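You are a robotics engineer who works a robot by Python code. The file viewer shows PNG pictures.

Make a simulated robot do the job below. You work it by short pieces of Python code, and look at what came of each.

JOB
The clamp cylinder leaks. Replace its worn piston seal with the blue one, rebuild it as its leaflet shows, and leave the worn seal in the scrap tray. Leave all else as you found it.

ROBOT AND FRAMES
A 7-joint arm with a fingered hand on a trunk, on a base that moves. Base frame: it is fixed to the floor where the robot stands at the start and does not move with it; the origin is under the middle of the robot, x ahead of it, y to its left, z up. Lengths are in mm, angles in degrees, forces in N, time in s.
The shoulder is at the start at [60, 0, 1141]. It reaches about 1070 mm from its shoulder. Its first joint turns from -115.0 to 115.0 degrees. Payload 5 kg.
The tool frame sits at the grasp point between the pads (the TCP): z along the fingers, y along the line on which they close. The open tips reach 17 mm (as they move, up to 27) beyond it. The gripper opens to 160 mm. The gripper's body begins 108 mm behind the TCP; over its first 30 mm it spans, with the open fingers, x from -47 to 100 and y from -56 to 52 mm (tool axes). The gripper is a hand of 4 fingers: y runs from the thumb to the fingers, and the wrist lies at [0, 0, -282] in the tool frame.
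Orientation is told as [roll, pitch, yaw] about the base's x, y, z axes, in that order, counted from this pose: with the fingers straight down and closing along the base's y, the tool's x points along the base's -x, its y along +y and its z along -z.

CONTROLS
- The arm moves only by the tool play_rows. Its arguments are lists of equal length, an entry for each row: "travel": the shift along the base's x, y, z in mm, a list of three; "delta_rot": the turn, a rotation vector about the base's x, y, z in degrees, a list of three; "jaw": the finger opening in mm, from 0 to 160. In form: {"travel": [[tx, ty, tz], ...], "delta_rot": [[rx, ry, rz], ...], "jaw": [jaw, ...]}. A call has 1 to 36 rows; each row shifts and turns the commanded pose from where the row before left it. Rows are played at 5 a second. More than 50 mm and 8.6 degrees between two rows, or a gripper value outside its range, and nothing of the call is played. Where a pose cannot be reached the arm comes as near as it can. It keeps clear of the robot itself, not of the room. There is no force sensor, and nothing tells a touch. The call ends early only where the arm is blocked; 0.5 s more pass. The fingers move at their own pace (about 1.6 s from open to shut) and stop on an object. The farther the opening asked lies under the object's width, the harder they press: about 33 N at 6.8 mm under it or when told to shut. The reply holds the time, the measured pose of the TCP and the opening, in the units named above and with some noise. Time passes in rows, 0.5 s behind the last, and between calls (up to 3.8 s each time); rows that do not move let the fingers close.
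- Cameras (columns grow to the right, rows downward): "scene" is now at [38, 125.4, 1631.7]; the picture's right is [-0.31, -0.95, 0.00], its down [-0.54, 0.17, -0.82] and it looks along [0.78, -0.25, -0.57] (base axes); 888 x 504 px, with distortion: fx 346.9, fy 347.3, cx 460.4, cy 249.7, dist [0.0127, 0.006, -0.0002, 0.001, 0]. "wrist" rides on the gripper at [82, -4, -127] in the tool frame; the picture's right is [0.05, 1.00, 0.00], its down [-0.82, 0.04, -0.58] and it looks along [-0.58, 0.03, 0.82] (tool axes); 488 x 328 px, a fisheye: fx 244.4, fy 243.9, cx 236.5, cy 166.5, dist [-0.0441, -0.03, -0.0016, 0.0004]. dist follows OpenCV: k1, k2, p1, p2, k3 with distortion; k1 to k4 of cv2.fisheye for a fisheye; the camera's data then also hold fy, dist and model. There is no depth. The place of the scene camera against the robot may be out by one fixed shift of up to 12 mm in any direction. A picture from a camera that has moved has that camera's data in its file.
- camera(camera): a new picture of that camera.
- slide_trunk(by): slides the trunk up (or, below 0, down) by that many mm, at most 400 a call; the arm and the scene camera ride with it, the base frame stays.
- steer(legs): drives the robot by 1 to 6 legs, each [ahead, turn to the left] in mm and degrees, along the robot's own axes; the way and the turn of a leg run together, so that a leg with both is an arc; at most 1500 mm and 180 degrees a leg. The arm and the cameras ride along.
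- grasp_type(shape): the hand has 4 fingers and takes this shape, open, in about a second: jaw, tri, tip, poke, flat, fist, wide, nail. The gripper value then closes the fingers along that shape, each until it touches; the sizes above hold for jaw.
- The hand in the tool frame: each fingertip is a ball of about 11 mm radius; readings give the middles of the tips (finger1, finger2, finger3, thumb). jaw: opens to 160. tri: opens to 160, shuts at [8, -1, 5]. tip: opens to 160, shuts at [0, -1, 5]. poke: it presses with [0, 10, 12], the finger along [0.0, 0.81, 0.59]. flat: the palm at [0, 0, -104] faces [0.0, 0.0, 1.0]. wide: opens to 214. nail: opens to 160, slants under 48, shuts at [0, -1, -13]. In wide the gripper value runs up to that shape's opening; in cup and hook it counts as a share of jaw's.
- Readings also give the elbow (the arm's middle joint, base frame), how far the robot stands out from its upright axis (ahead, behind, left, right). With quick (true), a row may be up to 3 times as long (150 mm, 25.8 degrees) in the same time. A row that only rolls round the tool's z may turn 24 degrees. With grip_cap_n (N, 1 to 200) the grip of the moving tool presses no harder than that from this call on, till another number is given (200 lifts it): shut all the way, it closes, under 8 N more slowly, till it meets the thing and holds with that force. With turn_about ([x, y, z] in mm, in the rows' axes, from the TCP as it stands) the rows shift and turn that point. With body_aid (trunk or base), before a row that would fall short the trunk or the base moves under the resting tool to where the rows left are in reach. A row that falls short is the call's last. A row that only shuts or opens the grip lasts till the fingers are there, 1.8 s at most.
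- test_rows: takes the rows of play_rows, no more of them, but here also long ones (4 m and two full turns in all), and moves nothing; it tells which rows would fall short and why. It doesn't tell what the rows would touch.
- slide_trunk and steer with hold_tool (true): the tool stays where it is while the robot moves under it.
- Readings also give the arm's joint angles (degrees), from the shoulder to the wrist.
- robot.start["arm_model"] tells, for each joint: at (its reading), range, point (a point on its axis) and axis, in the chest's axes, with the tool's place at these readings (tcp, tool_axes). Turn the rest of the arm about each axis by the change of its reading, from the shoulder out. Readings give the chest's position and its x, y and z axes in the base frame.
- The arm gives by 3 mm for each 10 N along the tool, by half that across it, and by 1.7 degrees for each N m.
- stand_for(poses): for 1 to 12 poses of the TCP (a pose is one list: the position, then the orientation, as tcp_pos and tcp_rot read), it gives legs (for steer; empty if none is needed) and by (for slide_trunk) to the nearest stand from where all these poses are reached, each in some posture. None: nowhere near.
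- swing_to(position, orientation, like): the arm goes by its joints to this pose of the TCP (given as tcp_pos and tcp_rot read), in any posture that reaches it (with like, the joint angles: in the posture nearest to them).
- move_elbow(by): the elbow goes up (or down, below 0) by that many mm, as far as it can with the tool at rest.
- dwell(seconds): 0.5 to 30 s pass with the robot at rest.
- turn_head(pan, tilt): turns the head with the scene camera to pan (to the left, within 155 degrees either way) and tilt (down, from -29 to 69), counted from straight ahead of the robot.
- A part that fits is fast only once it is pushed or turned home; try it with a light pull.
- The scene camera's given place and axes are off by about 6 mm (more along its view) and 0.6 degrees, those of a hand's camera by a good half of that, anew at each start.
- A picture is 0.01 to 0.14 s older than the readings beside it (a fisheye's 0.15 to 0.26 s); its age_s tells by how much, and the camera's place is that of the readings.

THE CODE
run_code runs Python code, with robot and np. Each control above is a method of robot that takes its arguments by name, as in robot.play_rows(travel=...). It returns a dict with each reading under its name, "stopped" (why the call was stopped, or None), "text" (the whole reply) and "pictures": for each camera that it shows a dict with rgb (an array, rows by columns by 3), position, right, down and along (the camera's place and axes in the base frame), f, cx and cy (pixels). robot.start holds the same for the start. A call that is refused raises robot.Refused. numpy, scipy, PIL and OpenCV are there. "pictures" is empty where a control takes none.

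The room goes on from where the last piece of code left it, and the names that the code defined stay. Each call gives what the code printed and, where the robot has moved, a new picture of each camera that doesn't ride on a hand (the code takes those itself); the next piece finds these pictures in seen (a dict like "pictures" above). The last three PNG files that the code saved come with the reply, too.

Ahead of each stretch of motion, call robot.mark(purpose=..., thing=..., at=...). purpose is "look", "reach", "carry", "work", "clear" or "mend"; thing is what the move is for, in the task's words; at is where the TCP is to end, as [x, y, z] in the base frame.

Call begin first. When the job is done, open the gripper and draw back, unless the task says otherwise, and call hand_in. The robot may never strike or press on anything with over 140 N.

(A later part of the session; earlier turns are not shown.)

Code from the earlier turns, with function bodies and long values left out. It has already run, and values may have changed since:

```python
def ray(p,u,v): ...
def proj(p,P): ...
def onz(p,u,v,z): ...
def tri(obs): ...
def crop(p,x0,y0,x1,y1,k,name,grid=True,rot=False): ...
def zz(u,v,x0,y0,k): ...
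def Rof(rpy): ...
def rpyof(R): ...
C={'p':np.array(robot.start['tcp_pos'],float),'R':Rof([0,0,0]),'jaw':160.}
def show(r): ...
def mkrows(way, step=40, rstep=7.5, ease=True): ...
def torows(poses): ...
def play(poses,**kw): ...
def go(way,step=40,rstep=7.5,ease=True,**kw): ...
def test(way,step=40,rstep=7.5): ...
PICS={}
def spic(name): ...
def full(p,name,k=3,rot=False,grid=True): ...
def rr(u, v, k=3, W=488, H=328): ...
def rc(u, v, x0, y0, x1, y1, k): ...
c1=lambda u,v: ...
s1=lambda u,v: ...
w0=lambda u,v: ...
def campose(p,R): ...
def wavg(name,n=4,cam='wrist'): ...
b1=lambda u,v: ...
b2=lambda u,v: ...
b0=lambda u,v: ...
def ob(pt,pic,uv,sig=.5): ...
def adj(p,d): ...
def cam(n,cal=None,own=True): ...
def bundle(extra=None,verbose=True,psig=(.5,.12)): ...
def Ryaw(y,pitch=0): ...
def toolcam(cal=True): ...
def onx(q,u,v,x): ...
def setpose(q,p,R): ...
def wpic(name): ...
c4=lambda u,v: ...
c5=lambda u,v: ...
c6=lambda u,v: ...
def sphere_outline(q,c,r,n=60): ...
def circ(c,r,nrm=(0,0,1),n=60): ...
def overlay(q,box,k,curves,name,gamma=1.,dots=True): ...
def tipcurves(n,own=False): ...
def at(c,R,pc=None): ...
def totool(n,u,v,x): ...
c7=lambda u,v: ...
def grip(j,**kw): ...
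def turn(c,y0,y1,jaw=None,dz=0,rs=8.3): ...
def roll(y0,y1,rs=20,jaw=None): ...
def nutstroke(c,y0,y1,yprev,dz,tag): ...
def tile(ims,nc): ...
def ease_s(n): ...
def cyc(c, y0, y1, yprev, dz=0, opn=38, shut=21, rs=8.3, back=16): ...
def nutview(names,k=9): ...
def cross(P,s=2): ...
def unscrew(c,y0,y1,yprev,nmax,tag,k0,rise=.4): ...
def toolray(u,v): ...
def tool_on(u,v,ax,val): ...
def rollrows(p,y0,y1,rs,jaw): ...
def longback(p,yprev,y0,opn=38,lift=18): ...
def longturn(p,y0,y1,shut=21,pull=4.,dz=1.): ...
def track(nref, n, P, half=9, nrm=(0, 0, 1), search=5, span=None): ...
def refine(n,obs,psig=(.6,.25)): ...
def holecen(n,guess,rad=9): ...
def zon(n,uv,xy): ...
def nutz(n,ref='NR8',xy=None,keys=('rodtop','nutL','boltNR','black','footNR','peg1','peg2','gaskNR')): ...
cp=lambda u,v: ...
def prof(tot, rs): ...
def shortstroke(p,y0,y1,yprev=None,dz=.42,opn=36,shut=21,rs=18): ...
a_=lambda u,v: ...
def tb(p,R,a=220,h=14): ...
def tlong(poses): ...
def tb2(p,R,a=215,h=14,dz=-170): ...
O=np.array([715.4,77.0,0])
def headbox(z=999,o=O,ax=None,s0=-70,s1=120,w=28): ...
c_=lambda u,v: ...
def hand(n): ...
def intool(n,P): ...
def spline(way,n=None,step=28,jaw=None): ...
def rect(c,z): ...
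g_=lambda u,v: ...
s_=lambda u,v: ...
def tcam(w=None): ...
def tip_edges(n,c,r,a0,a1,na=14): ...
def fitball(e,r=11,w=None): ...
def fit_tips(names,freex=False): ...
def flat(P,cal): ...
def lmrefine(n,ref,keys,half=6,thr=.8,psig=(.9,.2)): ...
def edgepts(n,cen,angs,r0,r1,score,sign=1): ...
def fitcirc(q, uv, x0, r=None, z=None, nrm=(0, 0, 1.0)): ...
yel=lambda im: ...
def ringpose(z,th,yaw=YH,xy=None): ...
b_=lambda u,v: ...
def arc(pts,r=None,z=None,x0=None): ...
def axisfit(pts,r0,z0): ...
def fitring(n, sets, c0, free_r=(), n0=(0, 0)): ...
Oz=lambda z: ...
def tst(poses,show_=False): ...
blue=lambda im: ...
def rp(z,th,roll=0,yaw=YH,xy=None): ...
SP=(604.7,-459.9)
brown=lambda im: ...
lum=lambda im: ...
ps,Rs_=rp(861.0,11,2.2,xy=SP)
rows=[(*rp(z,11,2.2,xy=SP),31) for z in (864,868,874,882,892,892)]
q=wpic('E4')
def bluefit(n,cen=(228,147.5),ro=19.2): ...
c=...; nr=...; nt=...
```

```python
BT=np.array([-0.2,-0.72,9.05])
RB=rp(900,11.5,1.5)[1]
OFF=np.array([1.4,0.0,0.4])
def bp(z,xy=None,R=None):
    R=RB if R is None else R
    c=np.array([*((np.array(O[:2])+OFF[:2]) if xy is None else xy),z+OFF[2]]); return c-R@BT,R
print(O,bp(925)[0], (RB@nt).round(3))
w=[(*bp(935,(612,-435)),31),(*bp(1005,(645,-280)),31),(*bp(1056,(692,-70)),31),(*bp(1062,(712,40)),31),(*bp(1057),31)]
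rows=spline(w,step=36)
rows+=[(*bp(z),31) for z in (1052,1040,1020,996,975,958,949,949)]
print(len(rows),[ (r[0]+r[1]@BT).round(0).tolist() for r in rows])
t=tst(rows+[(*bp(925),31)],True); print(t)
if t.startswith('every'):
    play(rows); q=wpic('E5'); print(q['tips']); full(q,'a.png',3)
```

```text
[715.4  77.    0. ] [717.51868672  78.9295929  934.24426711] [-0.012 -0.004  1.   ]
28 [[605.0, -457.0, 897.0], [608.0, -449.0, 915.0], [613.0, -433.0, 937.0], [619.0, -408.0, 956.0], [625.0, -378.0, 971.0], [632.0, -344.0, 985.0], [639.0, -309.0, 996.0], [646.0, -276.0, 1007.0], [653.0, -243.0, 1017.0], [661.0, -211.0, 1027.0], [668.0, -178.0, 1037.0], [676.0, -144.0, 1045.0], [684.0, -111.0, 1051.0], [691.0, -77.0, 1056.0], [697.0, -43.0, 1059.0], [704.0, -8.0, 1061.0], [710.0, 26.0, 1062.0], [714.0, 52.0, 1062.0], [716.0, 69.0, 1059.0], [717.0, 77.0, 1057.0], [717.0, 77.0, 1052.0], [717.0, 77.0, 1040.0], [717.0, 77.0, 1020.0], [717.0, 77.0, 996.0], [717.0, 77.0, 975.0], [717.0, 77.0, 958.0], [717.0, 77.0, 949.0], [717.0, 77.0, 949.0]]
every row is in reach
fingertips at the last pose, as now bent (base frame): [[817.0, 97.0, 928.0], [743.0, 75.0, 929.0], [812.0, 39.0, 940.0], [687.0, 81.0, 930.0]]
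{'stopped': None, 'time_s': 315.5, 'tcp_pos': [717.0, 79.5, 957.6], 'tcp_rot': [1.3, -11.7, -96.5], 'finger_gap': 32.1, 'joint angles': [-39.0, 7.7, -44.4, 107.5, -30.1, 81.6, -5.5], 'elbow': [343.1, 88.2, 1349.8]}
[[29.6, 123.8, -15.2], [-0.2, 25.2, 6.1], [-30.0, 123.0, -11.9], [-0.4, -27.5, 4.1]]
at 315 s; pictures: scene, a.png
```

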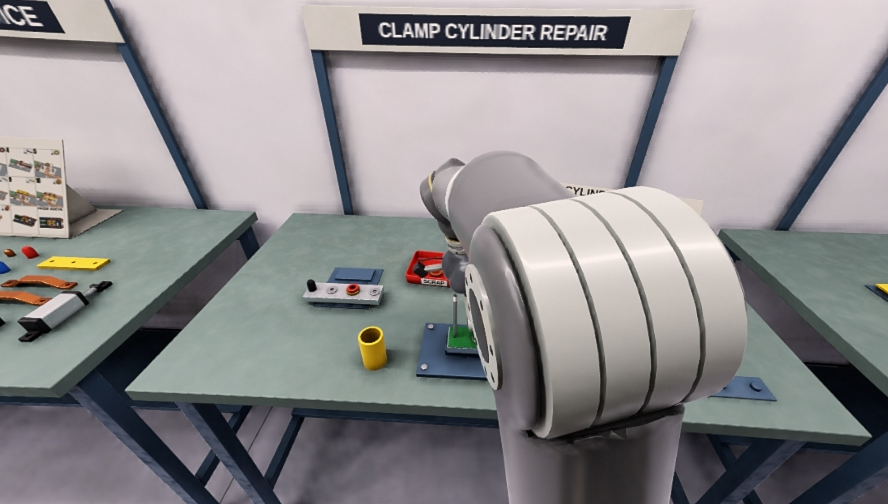

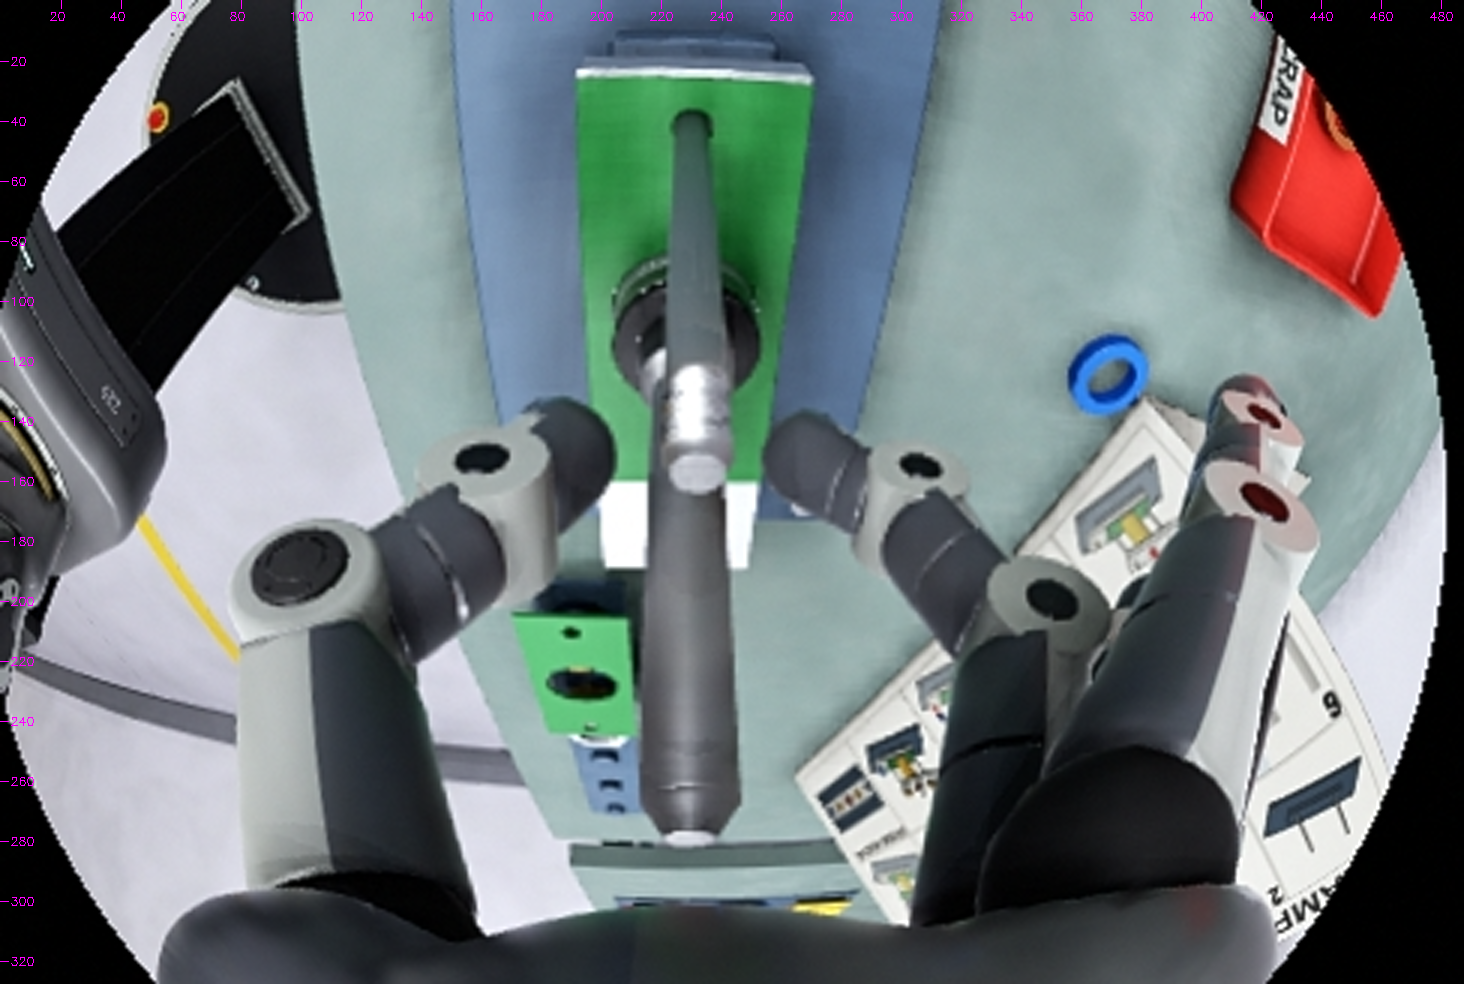

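```python
p,R=lmrefine('E5','R1',['gaskNL','gaskFL','gaskNR','gaskFR','footNR','footFR','footNL','footFL'])
q=cam('E5'); crop(q,335,90,440,190,12,'a.png')
print('seal',onz(q,369.3,125,857.5).round(1),'leaflet corner',onz(q,381.5,132,850.5).round(1),'leaflet other',onz(q,265,257,850.5).round(1))
print('plate far edge',onz(q,312,5,860).round(0),onz(q,284,172,860).round(0))
for n,uv in (('K4',(43,73)),('K4',(83,184)),('K5',(22,100)),('K5',(72,212)),('K0',(389,122)),('K0',(441,152))): print(n,onz(cam(n),*uv,850.5).round(0))
crop(PICS['SK0'] if 0 else seen['scene'],330,200,560,400,6,'b.png')
```

```text
E5 ['gaskNL', 'gaskFL', 'gaskNR', 'gaskFR', 'footNR', 'footFR', 'footNL', 'footFL'] res [-0.1  0.1  0.1 -0.1 -2.2 -0.3  0.4 -0.1 -0.3  0.1  0.4  0.3 -0.1  0.2
  0.1 -0.1] hand [716.63  78.42 961.09] [  1.3  -12.07 -96.53] cmd [717.52  78.93 958.24]
seal [885.4  17.3 857.5] leaflet corner [ 9.159e+02 -1.000e-01  8.505e+02] leaflet other [ 768.3 -397.6  850.5]
plate far edge [793. 157. 860.] [779. -59. 860.]
K4 [912.  -4. 850.]
K4 [1090.  -65.  850.]
K5 [914.  -3. 850.]
K5 [1096.  -78.  850.]
K0 [915.   2. 850.]
K0 [1092.  -65.  850.]
at 315 s; pictures: a.png, b.png
```

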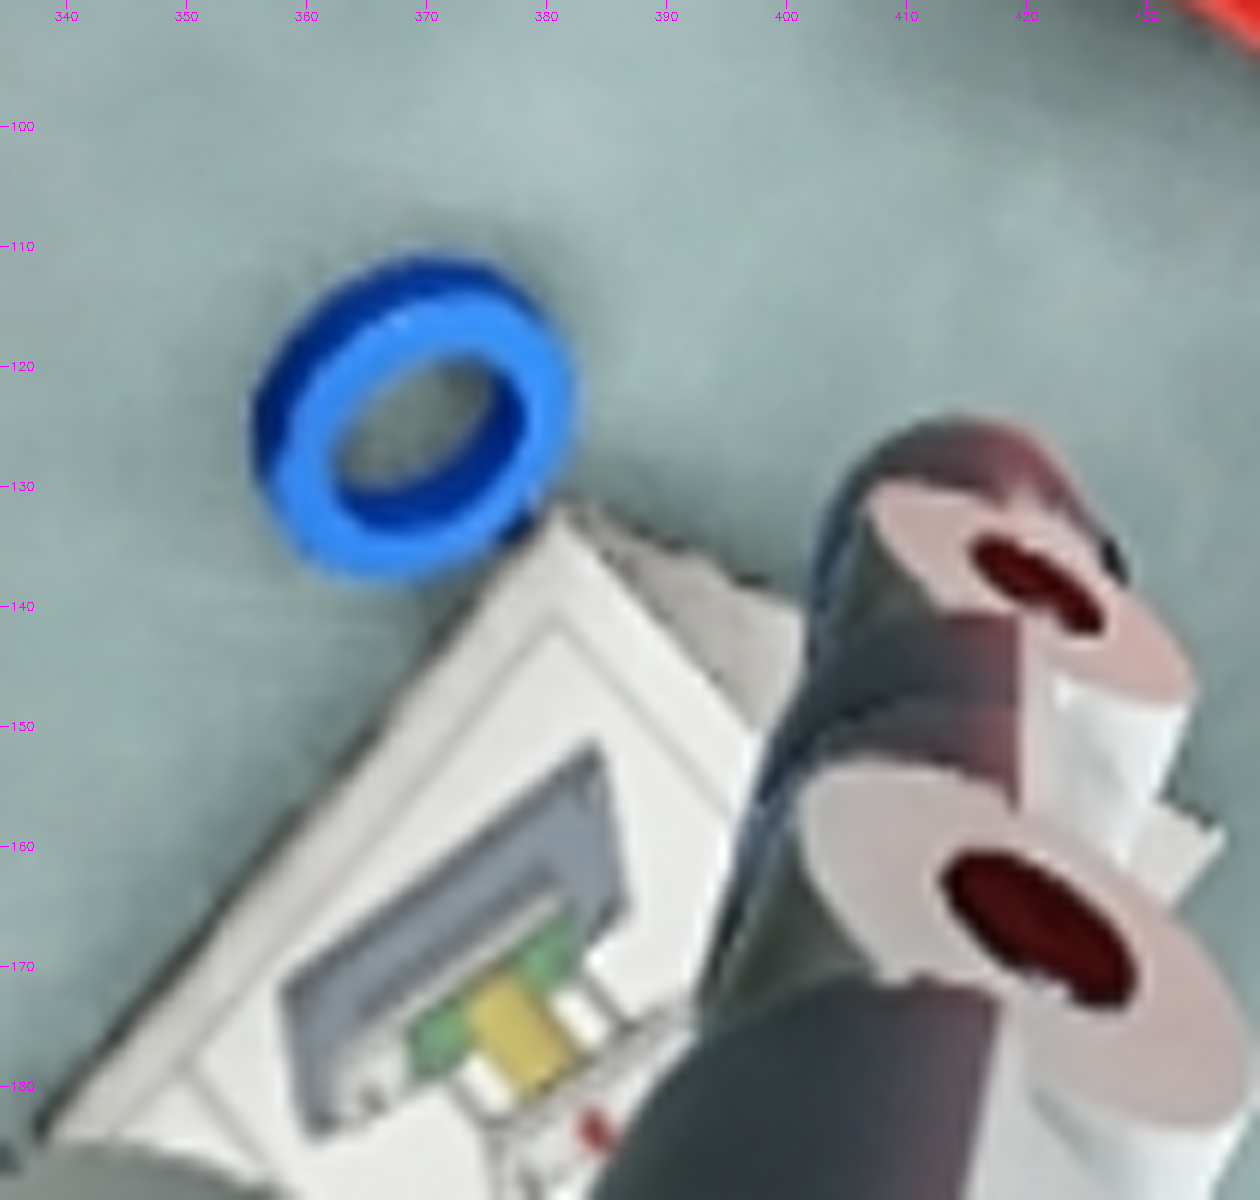

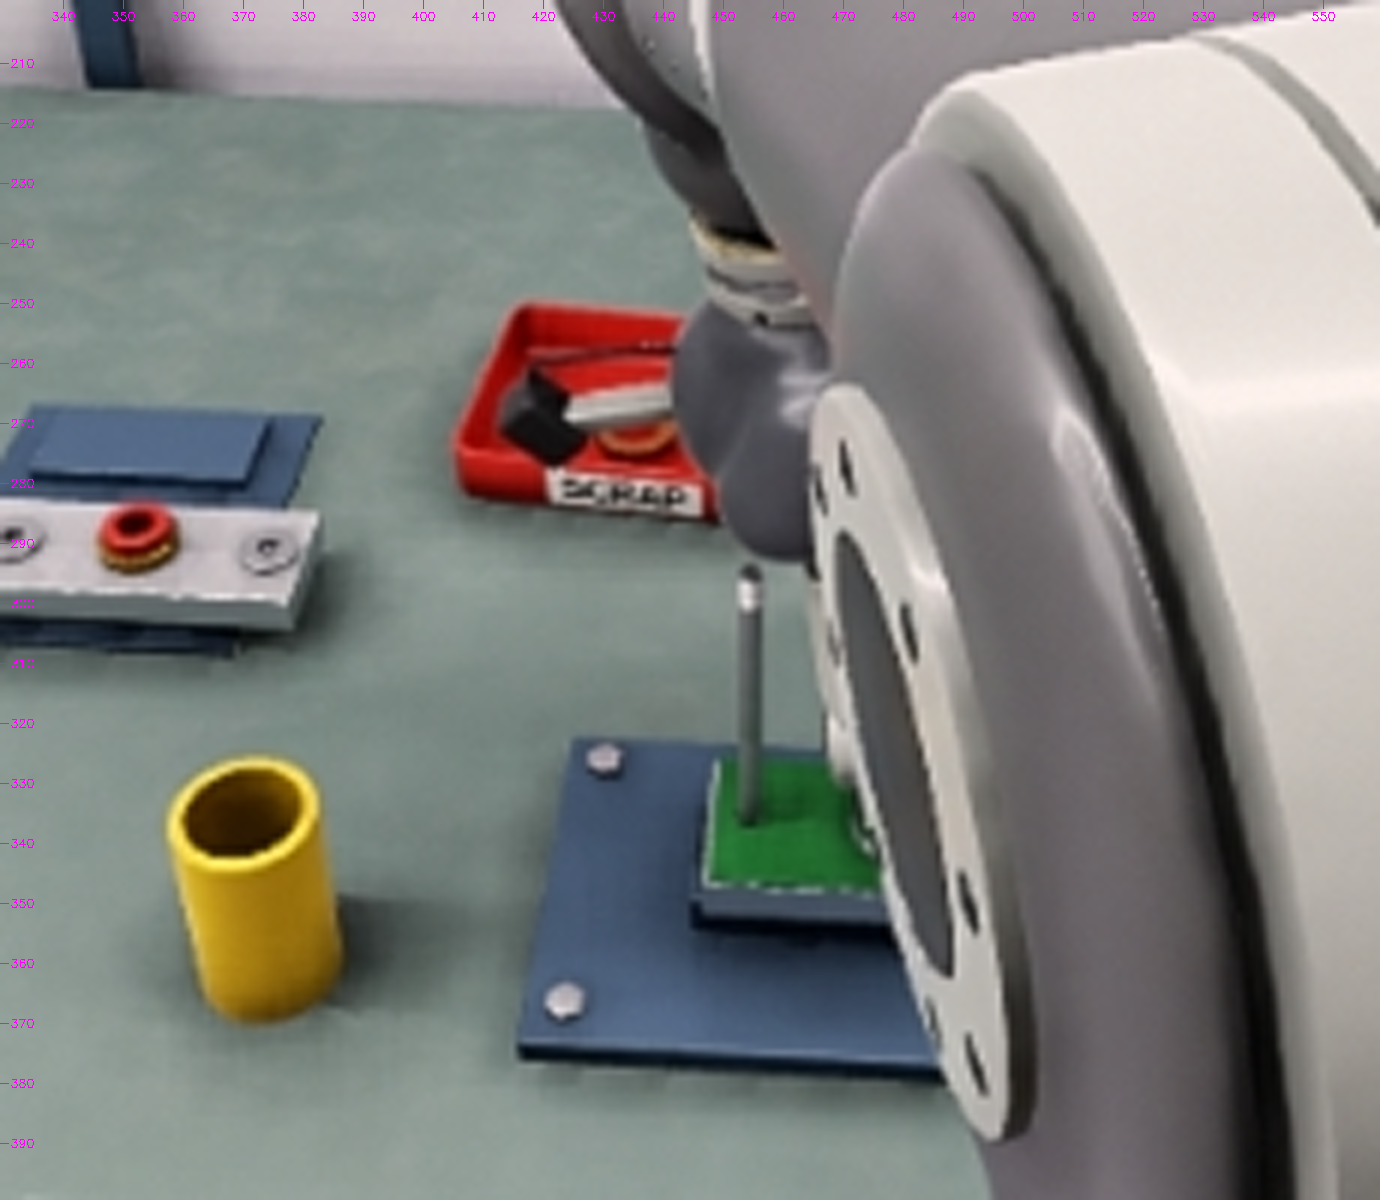

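```python
SP2=(886.5,17.3); NY=3
def npose(z,xy,yaw=NY,th=0,roll=0):   # z: height of the tool point (0,0,-2), where the nails should stand
    R=rp(900,th,roll,yaw)[1]; return np.array([xy[0],xy[1],z])-R@np.array([0,0,-2.]),R
w=[(*bp(1000),120),(*bp(1050),90),(*npose(1075,(760,72),-80,9),70),(*npose(1030,(850,45),-30,6),52),(*npose(960,(880,22),NY,4),48),(*npose(915,SP2,NY,4),48)]
sav=C['jaw']; C['jaw']=160
rows=spline(w,step=32); rows.append(rows[-1]); C['jaw']=sav
print(len(rows),[ (r[0]).round(0).tolist() for r in rows])
print(tst(rows+[(*npose(852,SP2,NY,4),48)],True))
```

```text
23 [[718.0, 79.0, 966.0], [718.0, 79.0, 983.0], [718.0, 79.0, 1009.0], [718.0, 79.0, 1045.0], [720.0, 79.0, 1063.0], [738.0, 76.0, 1070.0], [759.0, 72.0, 1073.0], [774.0, 69.0, 1072.0], [789.0, 65.0, 1068.0], [802.0, 62.0, 1063.0], [816.0, 58.0, 1056.0], [828.0, 54.0, 1048.0], [839.0, 50.0, 1039.0], [848.0, 46.0, 1030.0], [856.0, 42.0, 1021.0], [863.0, 36.0, 1009.0], [869.0, 31.0, 995.0], [875.0, 26.0, 978.0], [880.0, 22.0, 958.0], [884.0, 19.0, 937.0], [886.0, 18.0, 921.0], [887.0, 17.0, 913.0], [887.0, 17.0, 913.0]]
every row is in reach
fingertips at the last pose, as now bent (base frame): [[847.0, 139.0, 863.0], [885.0, 43.0, 844.0], [907.0, 142.0, 865.0], [888.0, -11.0, 846.0]]
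at 315 s; pictures: scene
```

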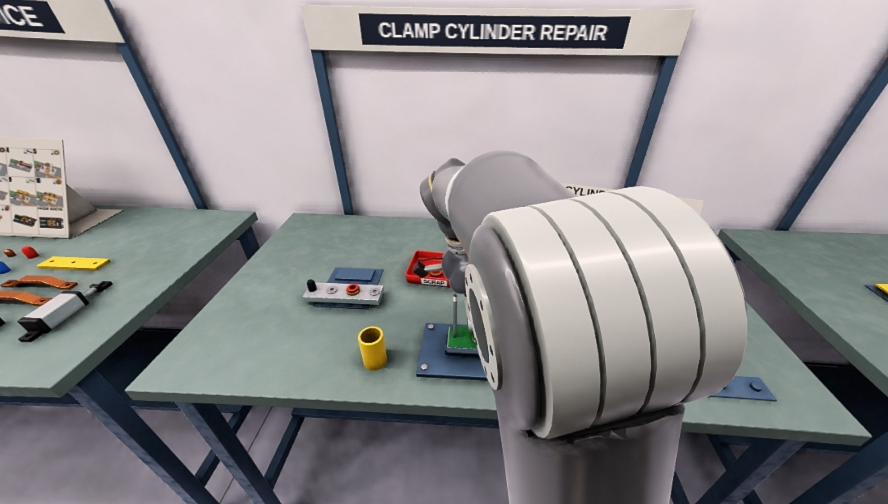

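```python
robot.mark(purpose='mend',thing='blue seal',at=npose(852,SP2,NY,4)[0].round(1).tolist())
r=robot.grasp_type(shape='nail'); show(r); C['jaw']=160.; print(r['fingertips'])
play(rows); q=wpic('F0'); print(q['tips']); full(q,'a.png',3)
```

```text
{'stopped': None, 'time_s': 316.4, 'tcp_pos': [717.0, 79.6, 957.7], 'tcp_rot': [1.5, -11.8, -96.5], 'finger_gap': 158.6, 'joint angles': [-39.0, 7.5, -44.4, 107.6, -30.1, 81.4, -5.4], 'elbow': [340.7, 87.8, 1352.7]}
[[29.6, 123.8, -15.2], [-0.8, 85.8, 8.0], [-30.0, 123.0, -11.9], [-0.4, -87.9, 6.4]]
{'stopped': None, 'time_s': 321.5, 'tcp_pos': [884.8, 15.7, 913.0], 'tcp_rot': [0.0, -3.9, 3.3], 'finger_gap': 48.7, 'joint angles': [-2.1, 29.5, -26.6, 83.4, -7.6, 78.6, -128.0], 'elbow': [491.6, 86.2, 1291.3]}
[[30.0, 125.2, -13.9], [-0.3, 34.0, -10.6], [-30.2, 121.9, -11.7], [-0.2, -37.2, -14.3]]
at 321 s; pictures: scene, a.png
```

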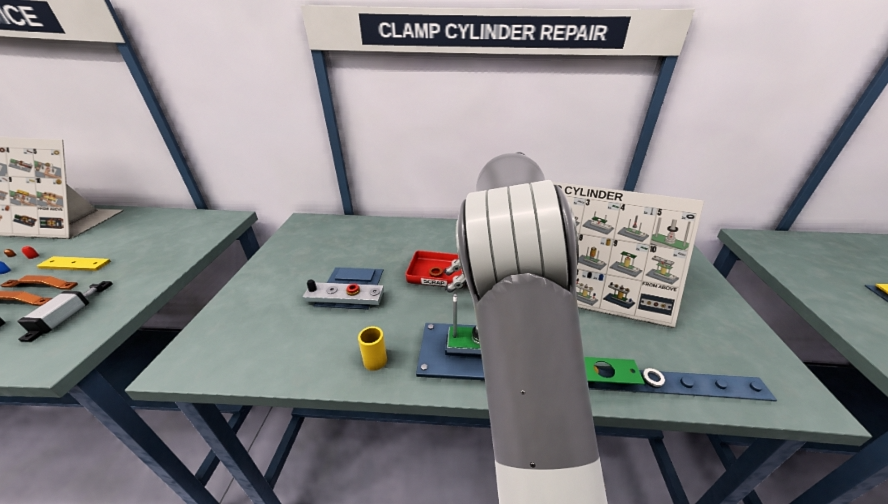

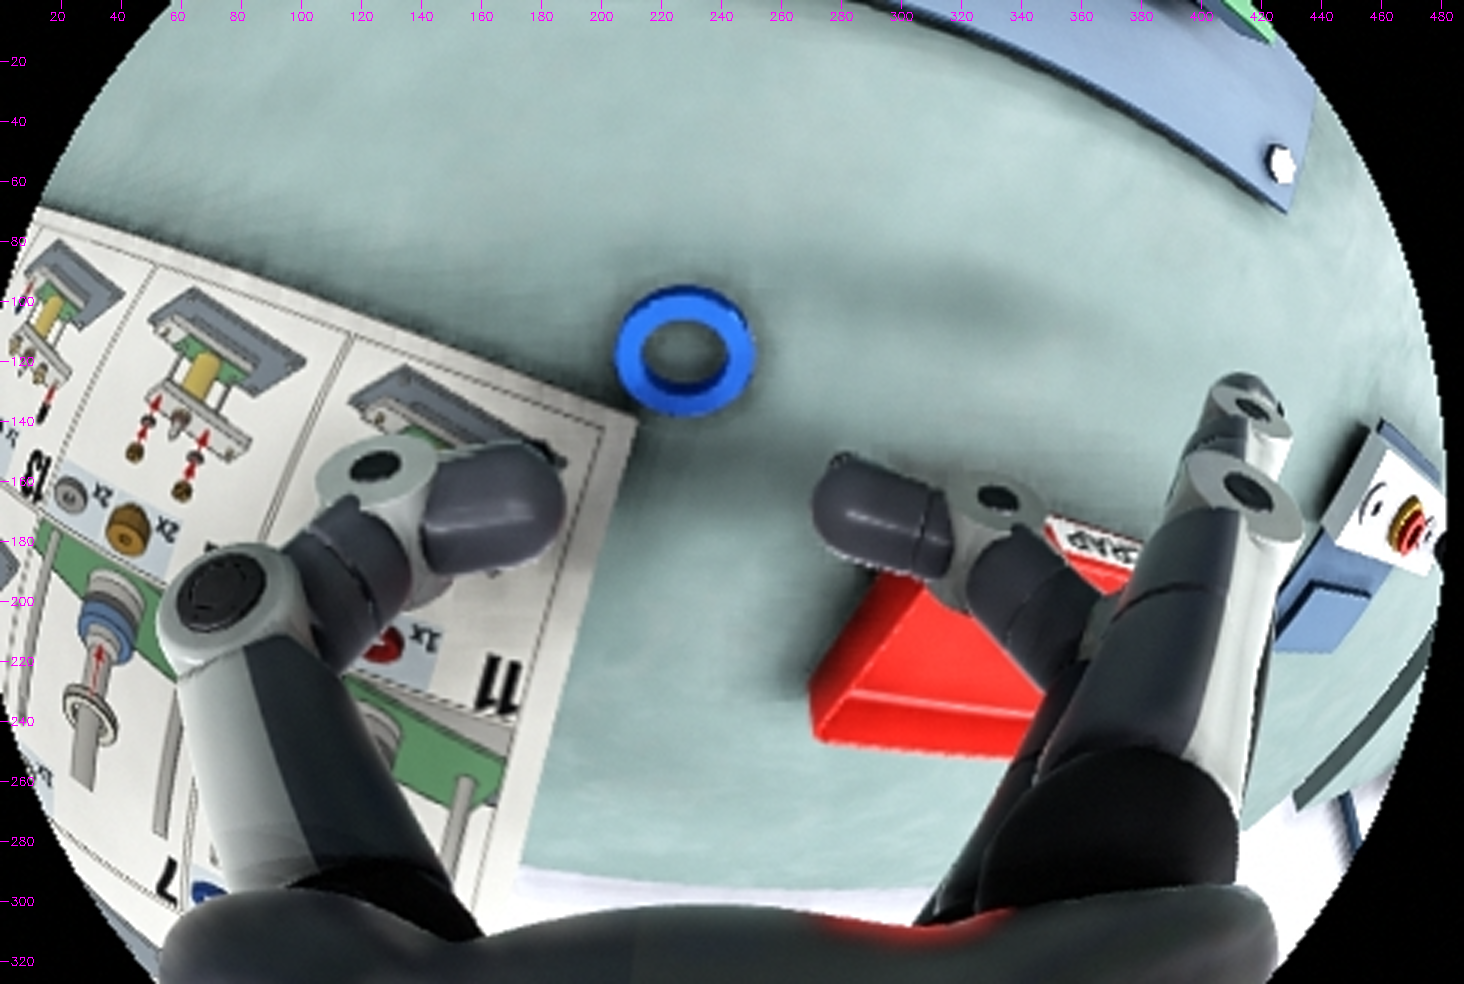

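```python
q=cam('F0'); crop(q,100,85,350,215,7,'a.png')
cen=(227.8,118)
eo=edgepts('F0',cen,np.r_[np.arange(170,215,10),np.arange(255,375,10)],16,30,blue,-1)
ei=edgepts('F0',cen,np.arange(0,360,15),8,18,lambda im: im[:,:,2],1)
c,r_,e=fitcirc(q,eo,[885,17,857],r=19.2); print(c,e,fitcirc(q,ei,[885,17,12],z=c[2]),intool('F0',c).round(1))
for z in (857.5,859,861): print(z,fitcirc(q,eo,[885,17,19],z=z))
L=[onz(q,u,v,851) for u,v in ((212,137.5),(117,99.5),(50,76.5))]; print(np.round(L,1))
print('tray corner bottom',onz(q,295,181,851).round(0),'rim',onz(q,297,193,878).round(0),onz(q,348,176,878).round(0))
print('thumb j1',tool_on(125,155,0,12).round(0),'j2',tool_on(74,195,0,16).round(0),'f2',tool_on(333,165,0,10).round(0))
# far-side silhouette points of the thumb
for uv in ((150,192),(135,203),(165,193)): print(uv,[tool_on(*uv,0,x).round(0).tolist() for x in (-12,-15,-18)])
```

```text
[888.71  14.09 856.91] 0.12 (array([889.04,  14.17, 856.91]), 12.19, np.float64(0.21)) [ 0.  -1.8 56.2]
857.5 (array([888.4 ,  14.07, 857.5 ]), 19.13, np.float64(0.12))
859 (array([887.59,  14.04, 859.  ]), 18.97, np.float64(0.12))
861 (array([886.52,  13.99, 861.  ]), 18.76, np.float64(0.12))
[[ 912.4    1.9  851. ]
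 [ 877.9  -86.4  851. ]
 [ 847.5 -169.3  851. ]]
tray corner bottom [957.  91. 851.] rim [948.  86. 878.] [922. 131. 878.]
thumb j1 [ 12. -59. -21.] j2 [ 16. -72. -61.] f2 [ 10.  60. -20.]
(150, 192) [[-12.0, -47.0, -24.0], [-15.0, -48.0, -21.0], [-18.0, -50.0, -18.0]]
(135, 203) [[-12.0, -54.0, -34.0], [-15.0, -55.0, -31.0], [-18.0, -57.0, -29.0]]
(165, 193) [[-12.0, -37.0, -24.0], [-15.0, -38.0, -21.0], [-18.0, -39.0, -18.0]]
at 321 s; pictures: a.png
```

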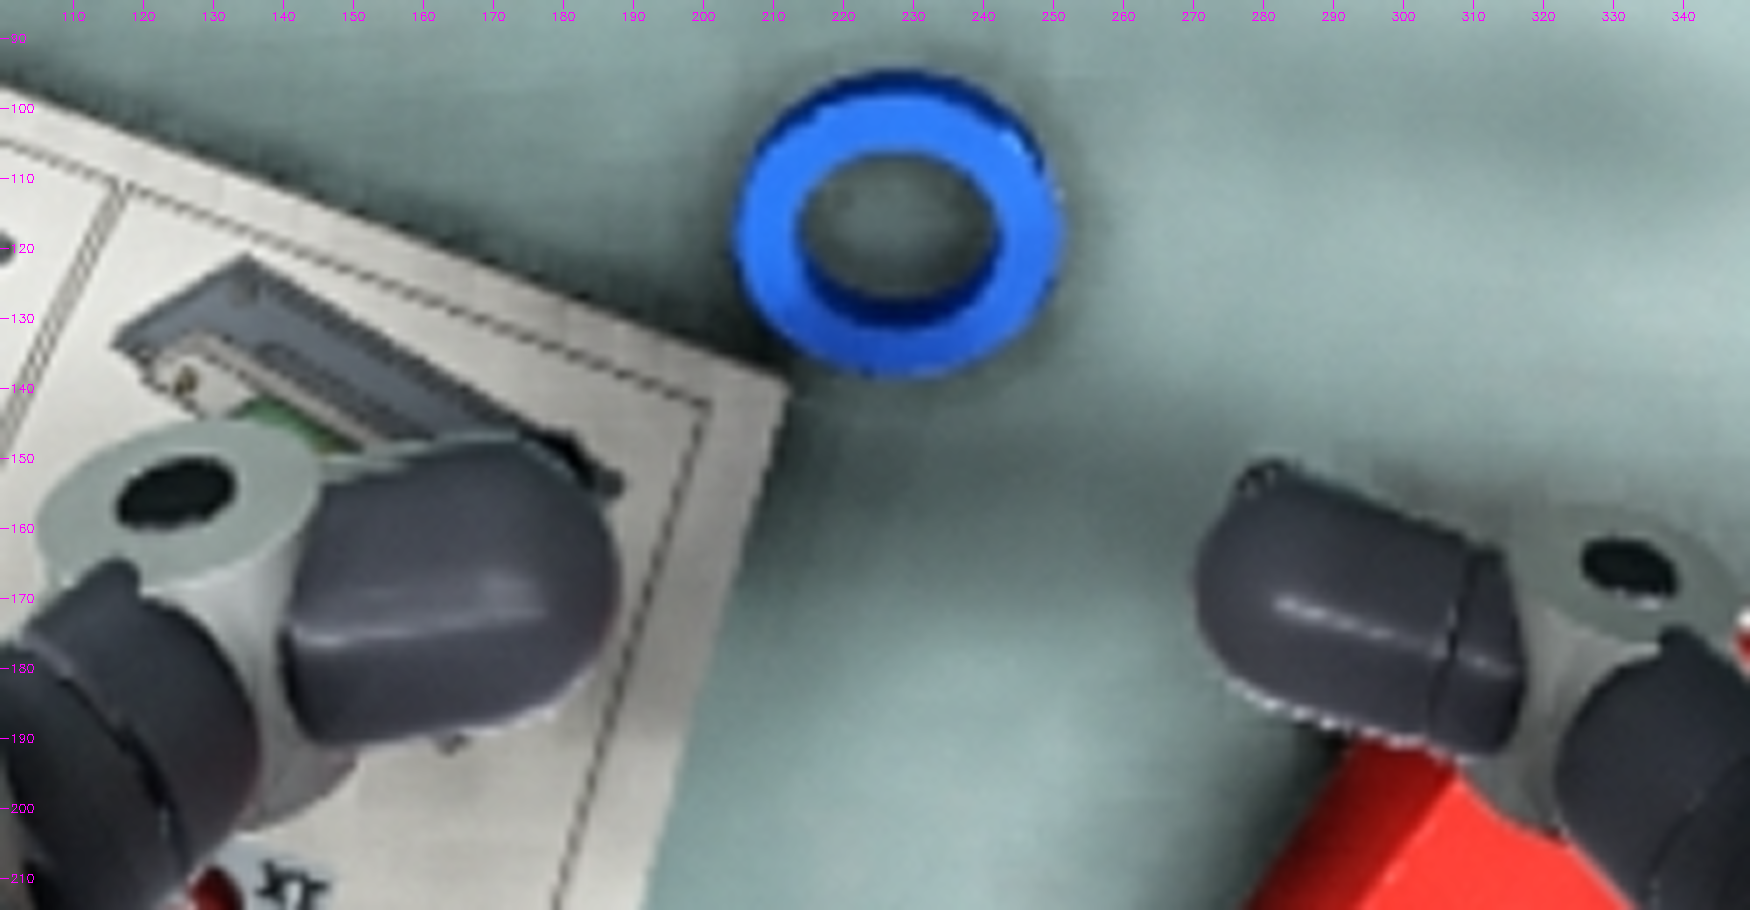

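```python
SE=np.array([888.7,14.1]); OFF2=np.array([886.6-884.8,17.3-15.7])   # cmd - reading at F0
print(C['p'],OFF2)
RH=rp(900,2,1.5,NY)[1]
def thumbpose(c,tip=(0,-47,5)): return np.array(c,float)-RH@np.array(tip,float),RH
ph,_=thumbpose([*(SE+OFF2),882])
robot.mark(purpose='mend',thing='blue seal',at=ph.round(1).tolist())
rows=spline([(C['p']+[-1,22,-4],None,62),(ph,RH,72)],step=14); rows+= [rows[-1]]*2
print([r[0].round(0).tolist() for r in rows])
play(rows); q=wpic('F1'); print(q['tips']); full(q,'a.png',3)
```

```text
[886.63932175  17.30730154 913.0048719 ] [1.8 1.6]
[[886.0, 21.0, 913.0], [886.0, 28.0, 912.0], [886.0, 38.0, 909.0], [886.0, 49.0, 904.0], [887.0, 56.0, 897.0], [887.0, 61.0, 891.0], [888.0, 62.0, 888.0], [888.0, 62.0, 888.0], [888.0, 62.0, 888.0]]
{'stopped': None, 'time_s': 323.4, 'tcp_pos': [886.6, 62.0, 889.0], 'tcp_rot': [1.4, -2.3, 3.4], 'finger_gap': 72.0, 'joint angles': [-5.4, 32.2, -26.4, 82.9, -5.4, 78.5, -125.3], 'elbow': [501.4, 103.2, 1279.7]}
[[30.0, 125.2, -13.9], [-0.6, 46.9, 7.1], [-30.2, 121.9, -11.7], [-0.6, -48.5, 4.0]]
at 323 s; pictures: scene, a.png
```

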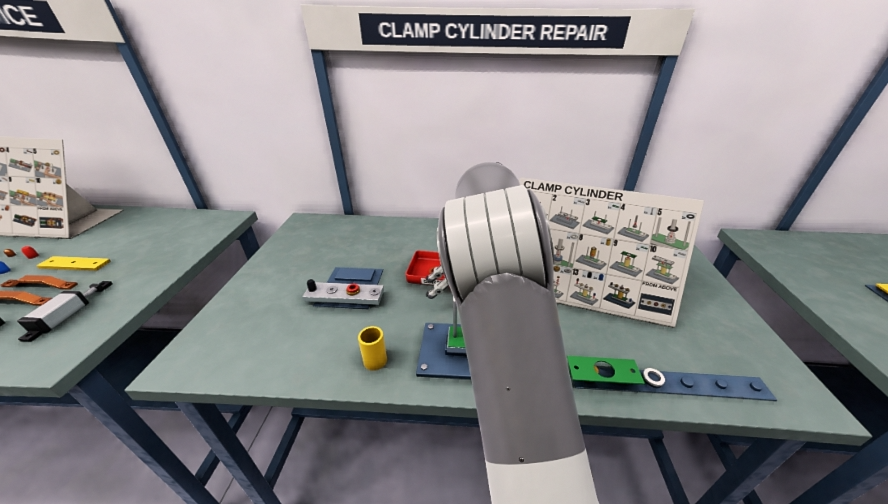

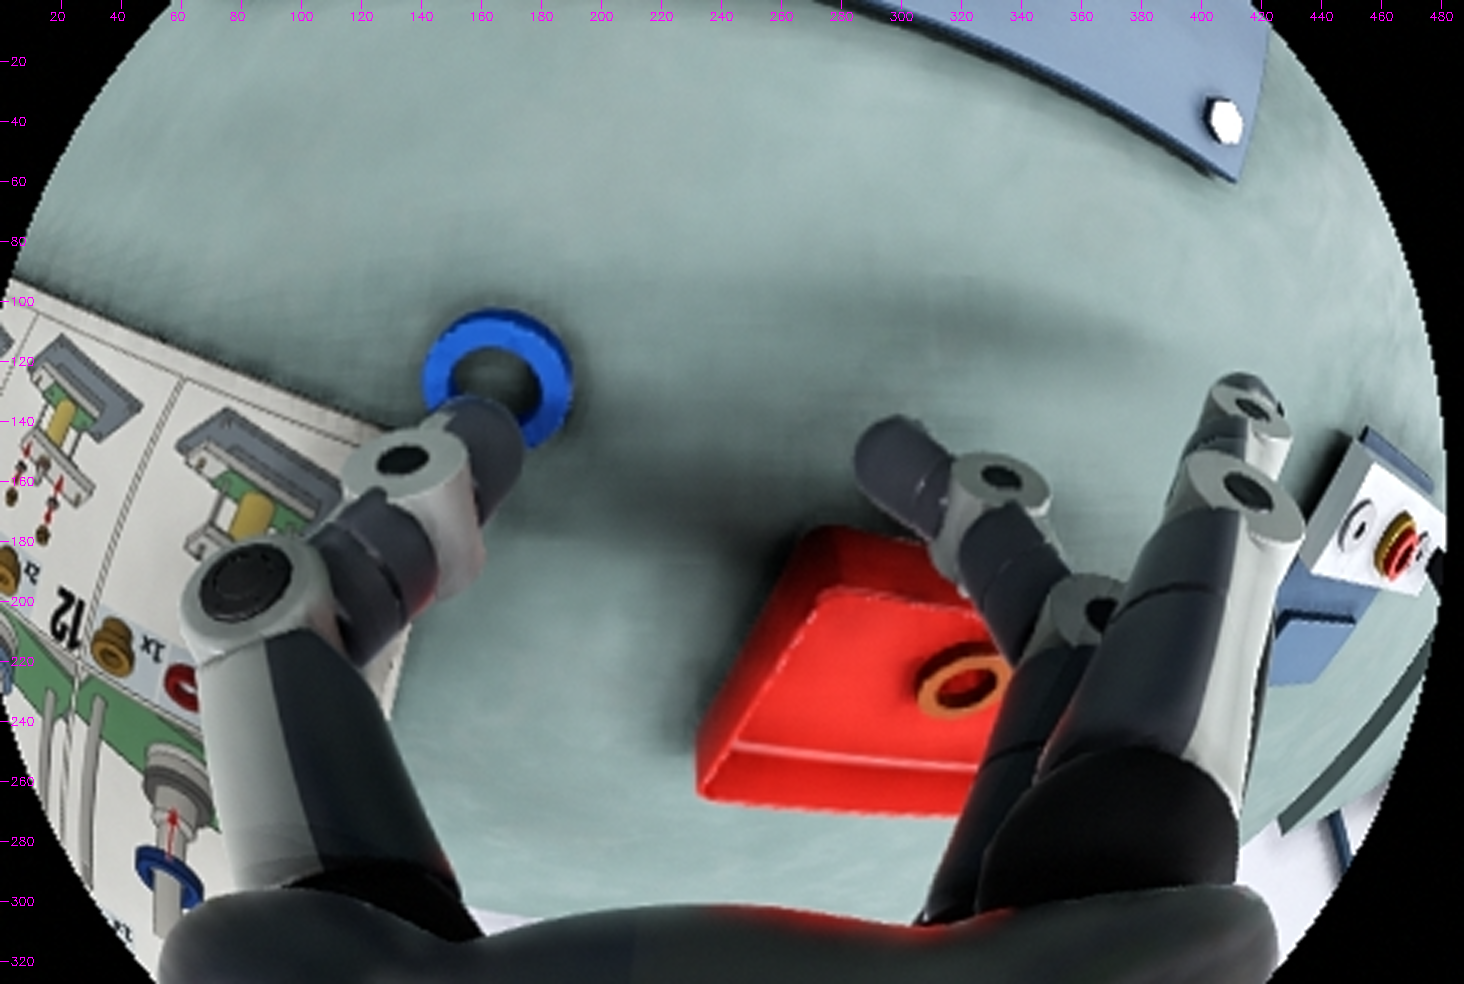

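```python
q=cam('F1'); cen=(165.3,127.5)
eo=edgepts('F1',cen,np.r_[np.arange(-50,25,10),np.arange(160,205,10)],16,30,blue,-1)
ei=edgepts('F1',cen,np.arange(-20,200,15),8,19,lambda im: im[:,:,2],1)
c,r_,e=fitcirc(q,ei,[885,17,857],r=12.25); print(c,e,fitcirc(q,eo,[885,17,19],z=c[2]),intool('F1',c).round(1))
for z in (855,857,859,861): print(z,fitcirc(q,ei,[885,17,12],z=z),fitcirc(q,eo,[885,17,19],z=z))
p,R=hand('F1'); print([ (p+R@np.array(t)).round(1).tolist() for t in PICS['F1']['tips']])
print('tray',onz(q,272,175,851).round(0),onz(q,276,197,878).round(0),onz(q,318,200,878).round(0))
im=overlay(q,(120,90,210,190),12,[circ([888.7,14.1,857],19.2),circ([888.7,14.1,857],12.25),circ(p+R@[-0.6,-48.5,4],11,q['position']-(p+R@[-0.6,-48.5,4]))] if 0 else [circ([888.7,14.1,857],19.2),circ([888.7,14.1,857],12.25)],'a.png')
```

```text
[886.73  14.75 861.63] 0.18 (array([885.69,  15.04, 861.63]), 18.98, np.float64(0.38)) [  3.8 -47.8  26.1]
855 (array([890.57,  13.09, 855.  ]), 12.78, np.float64(0.19)) (array([889.5 ,  13.39, 855.  ]), 19.8, np.float64(0.4))
857 (array([889.41,  13.59, 857.  ]), 12.62, np.float64(0.19)) (array([888.35,  13.89, 857.  ]), 19.55, np.float64(0.39))
859 (array([888.24,  14.09, 859.  ]), 12.45, np.float64(0.19)) (array([887.2 ,  14.39, 859.  ]), 19.31, np.float64(0.39))
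861 (array([887.08,  14.59, 861.  ]), 12.29, np.float64(0.19)) (array([886.05,  14.88, 861.  ]), 19.06, np.float64(0.38))
[[848.6, 184.8, 904.7], [884.6, 109.0, 883.1], [908.9, 185.1, 904.9], [890.3, 13.7, 883.8]]
tray [931. 105. 851.] [931. 104. 878.] [933. 143. 878.]
at 323 s; pictures: a.png
```

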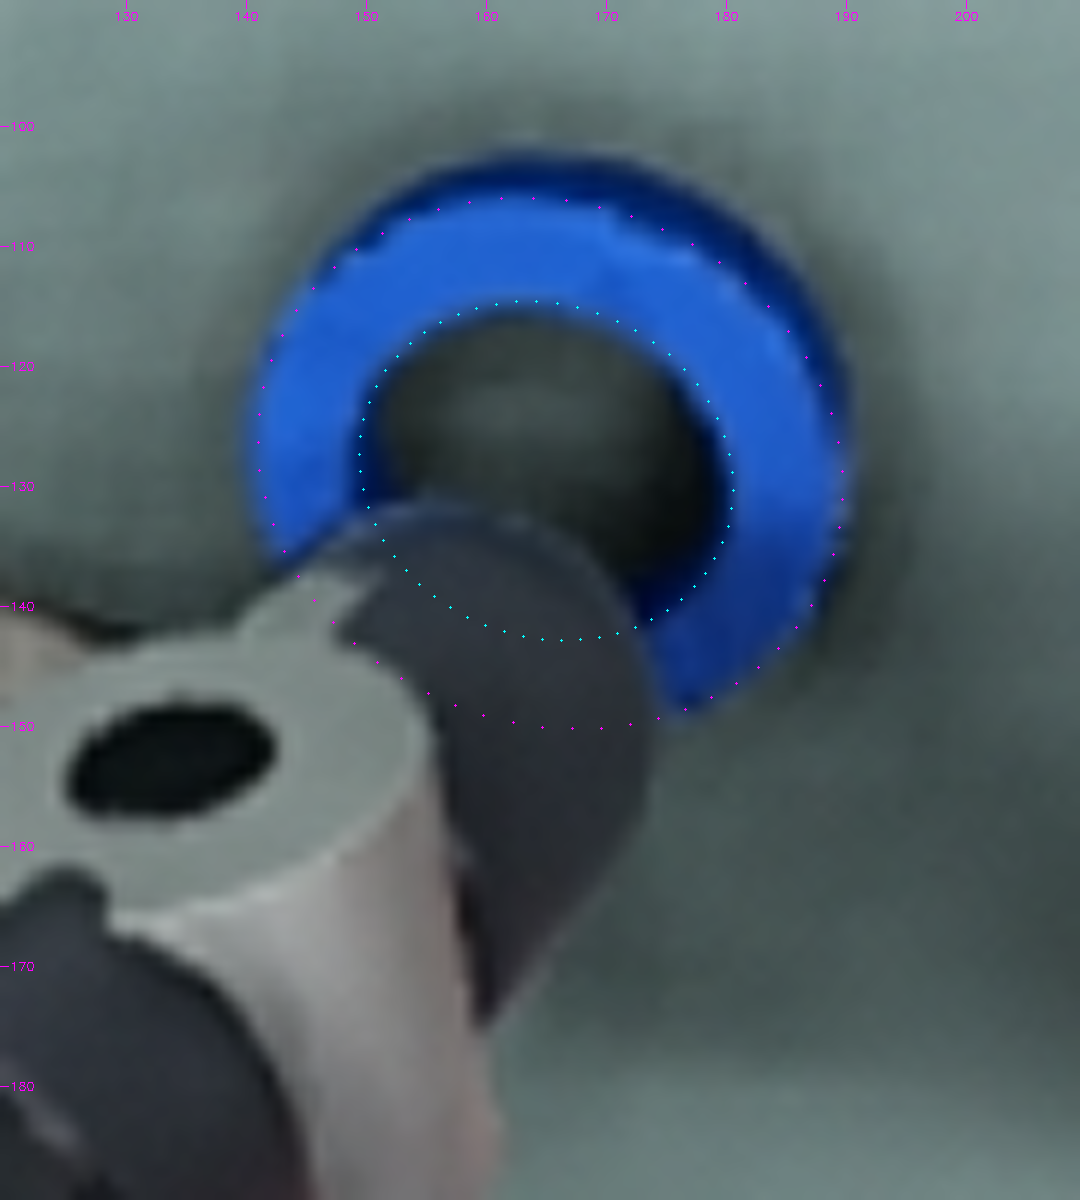

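```python
TT=np.array([-0.6,-48.5,4.0]); t0=C['p']+C['R']@TT
RH=rp(900,2,2.5,NY)[1]
def tp(d): return t0+np.array(d,float)-RH@TT,RH,72
rows=[tp(d) for d in ([-1.2,.2,-5],[-2.3,.4,-12],[-2.3,.4,-17],[-2.3,.4,-18.8],[-5,1.4,-18.8],[-11,3.6,-18.8],[-19,6.6,-18.8],[-26,9.2,-18.8],[-31,11,-18.8],[-32.3,11.5,-18.8],[-32.3,11.5,-18.8])]
robot.mark(purpose='mend',thing='blue seal',at=rows[-1][0].round(1).tolist())
play(rows); q=wpic('F2'); print(q['tips'],C['p']); full(q,'a.png',3)
```

```text
{'stopped': None, 'time_s': 325.9, 'tcp_pos': [854.3, 73.7, 870.3], 'tcp_rot': [2.4, -1.9, 3.4], 'finger_gap': 72.2, 'joint angles': [-7.0, 28.5, -25.7, 91.2, -3.8, 73.1, -123.1], 'elbow': [478.8, 104.0, 1292.1]}
[[30.0, 125.2, -13.9], [-0.6, 46.9, 7.1], [-30.2, 121.9, -11.7], [0.2, -49.0, 3.4]] [855.57881664  73.88097825 870.26909449]
at 326 s; pictures: scene, a.png
```

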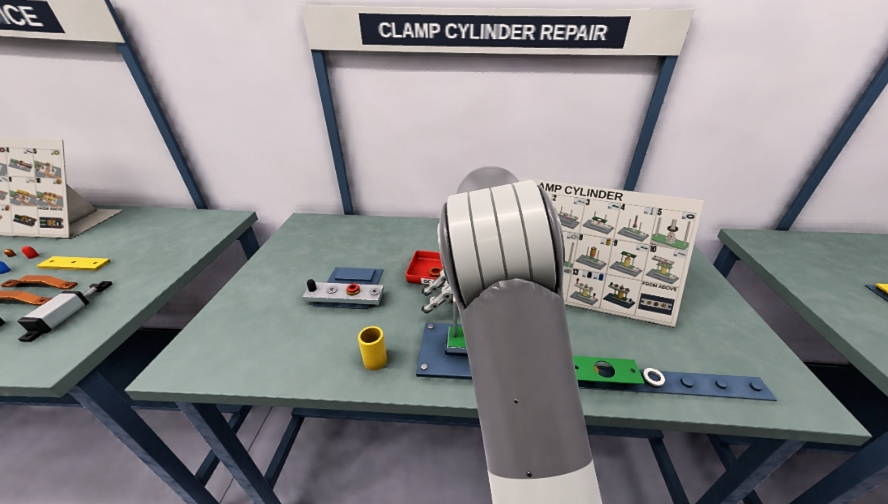

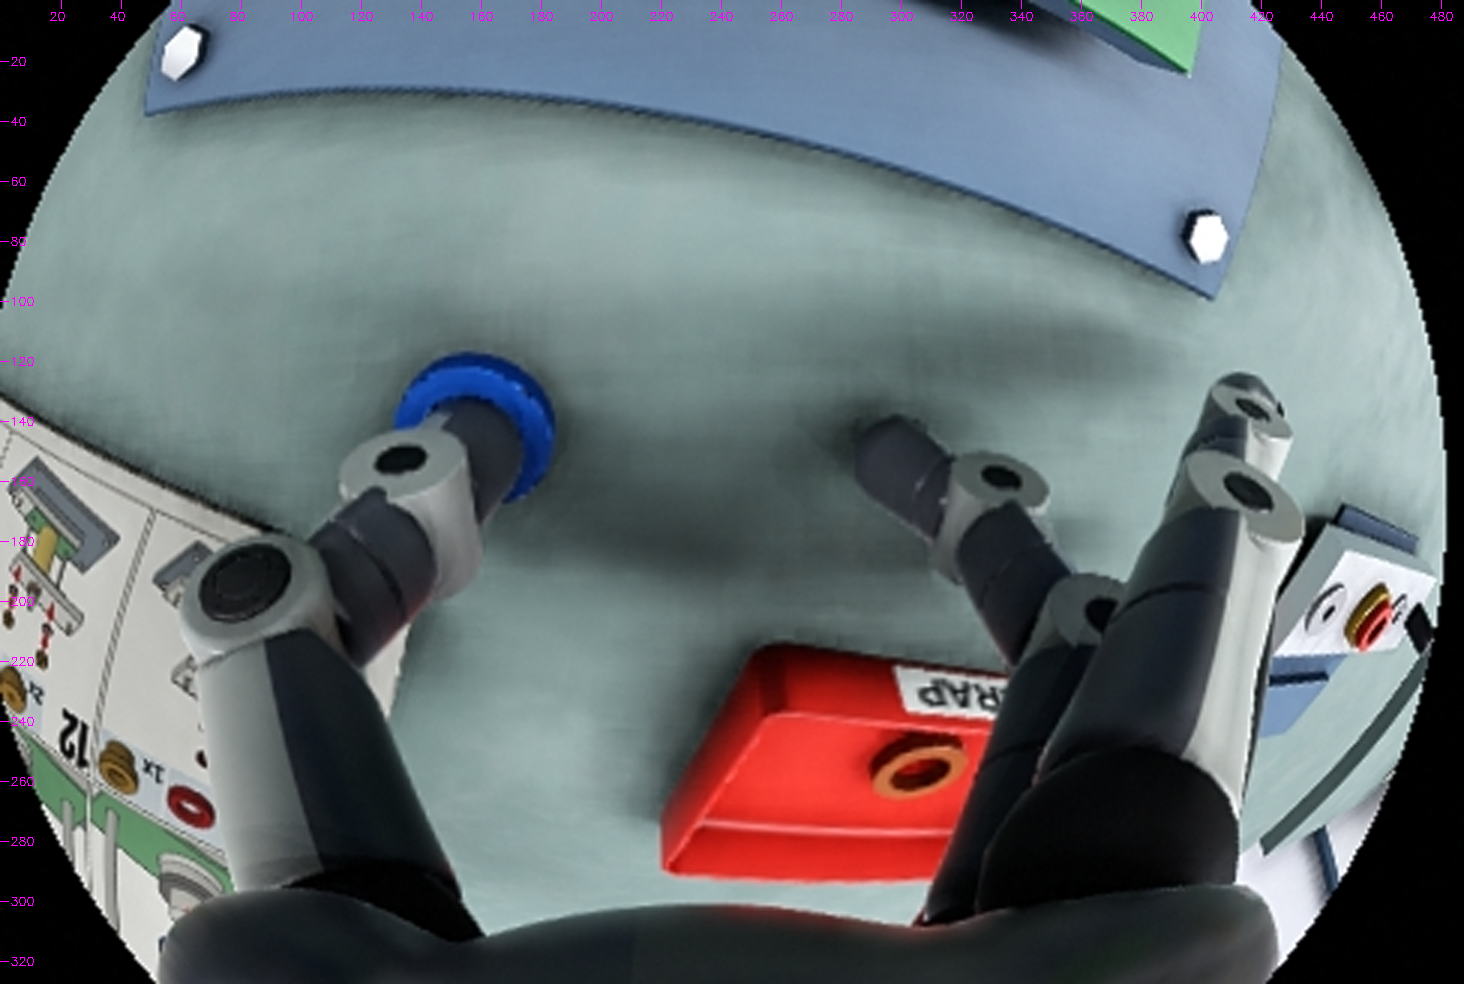

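```python
SP3=np.array([862.0,25.2])
ph,Rn=npose(872,SP3,NY,0,1.5)
robot.mark(purpose='mend',thing='blue seal',at=npose(851,SP3,NY,0,1.5)[0].round(1).tolist())
p0=C['p'].copy()
rows=[(p0+[0,0,5],RH,72),(p0+[0,0,13],RH,72),(p0+[1,-5,18],RH,66),(p0+[2.5,-18,18],Rn,56),(p0+[4.5,-34,15],Rn,48),(ph+[0,3,8],Rn,48),(ph+[0,0,3],Rn,48),(ph,Rn,48),(ph,Rn,48)]
play(rows); q=wpic('F3'); print(q['tips'],C['p']); crop(q,100,85,350,215,7,'a.png')
q=cam('F3')
```

```text
{'stopped': None, 'time_s': 328.0, 'tcp_pos': [861.6, 24.8, 869.7], 'tcp_rot': [1.6, -0.3, 3.5], 'finger_gap': 48.7, 'joint angles': [-2.0, 30.5, -25.6, 88.1, -5.6, 76.4, -128.1], 'elbow': [495.0, 87.4, 1287.4]}
[[29.8, 122.5, -11.8], [0.0, 35.5, -12.6], [-29.7, 125.1, -15.3], [0.8, -36.6, -13.4]] [861.99726001  25.25228215 870.00068535]
at 328 s; pictures: scene, a.png
```

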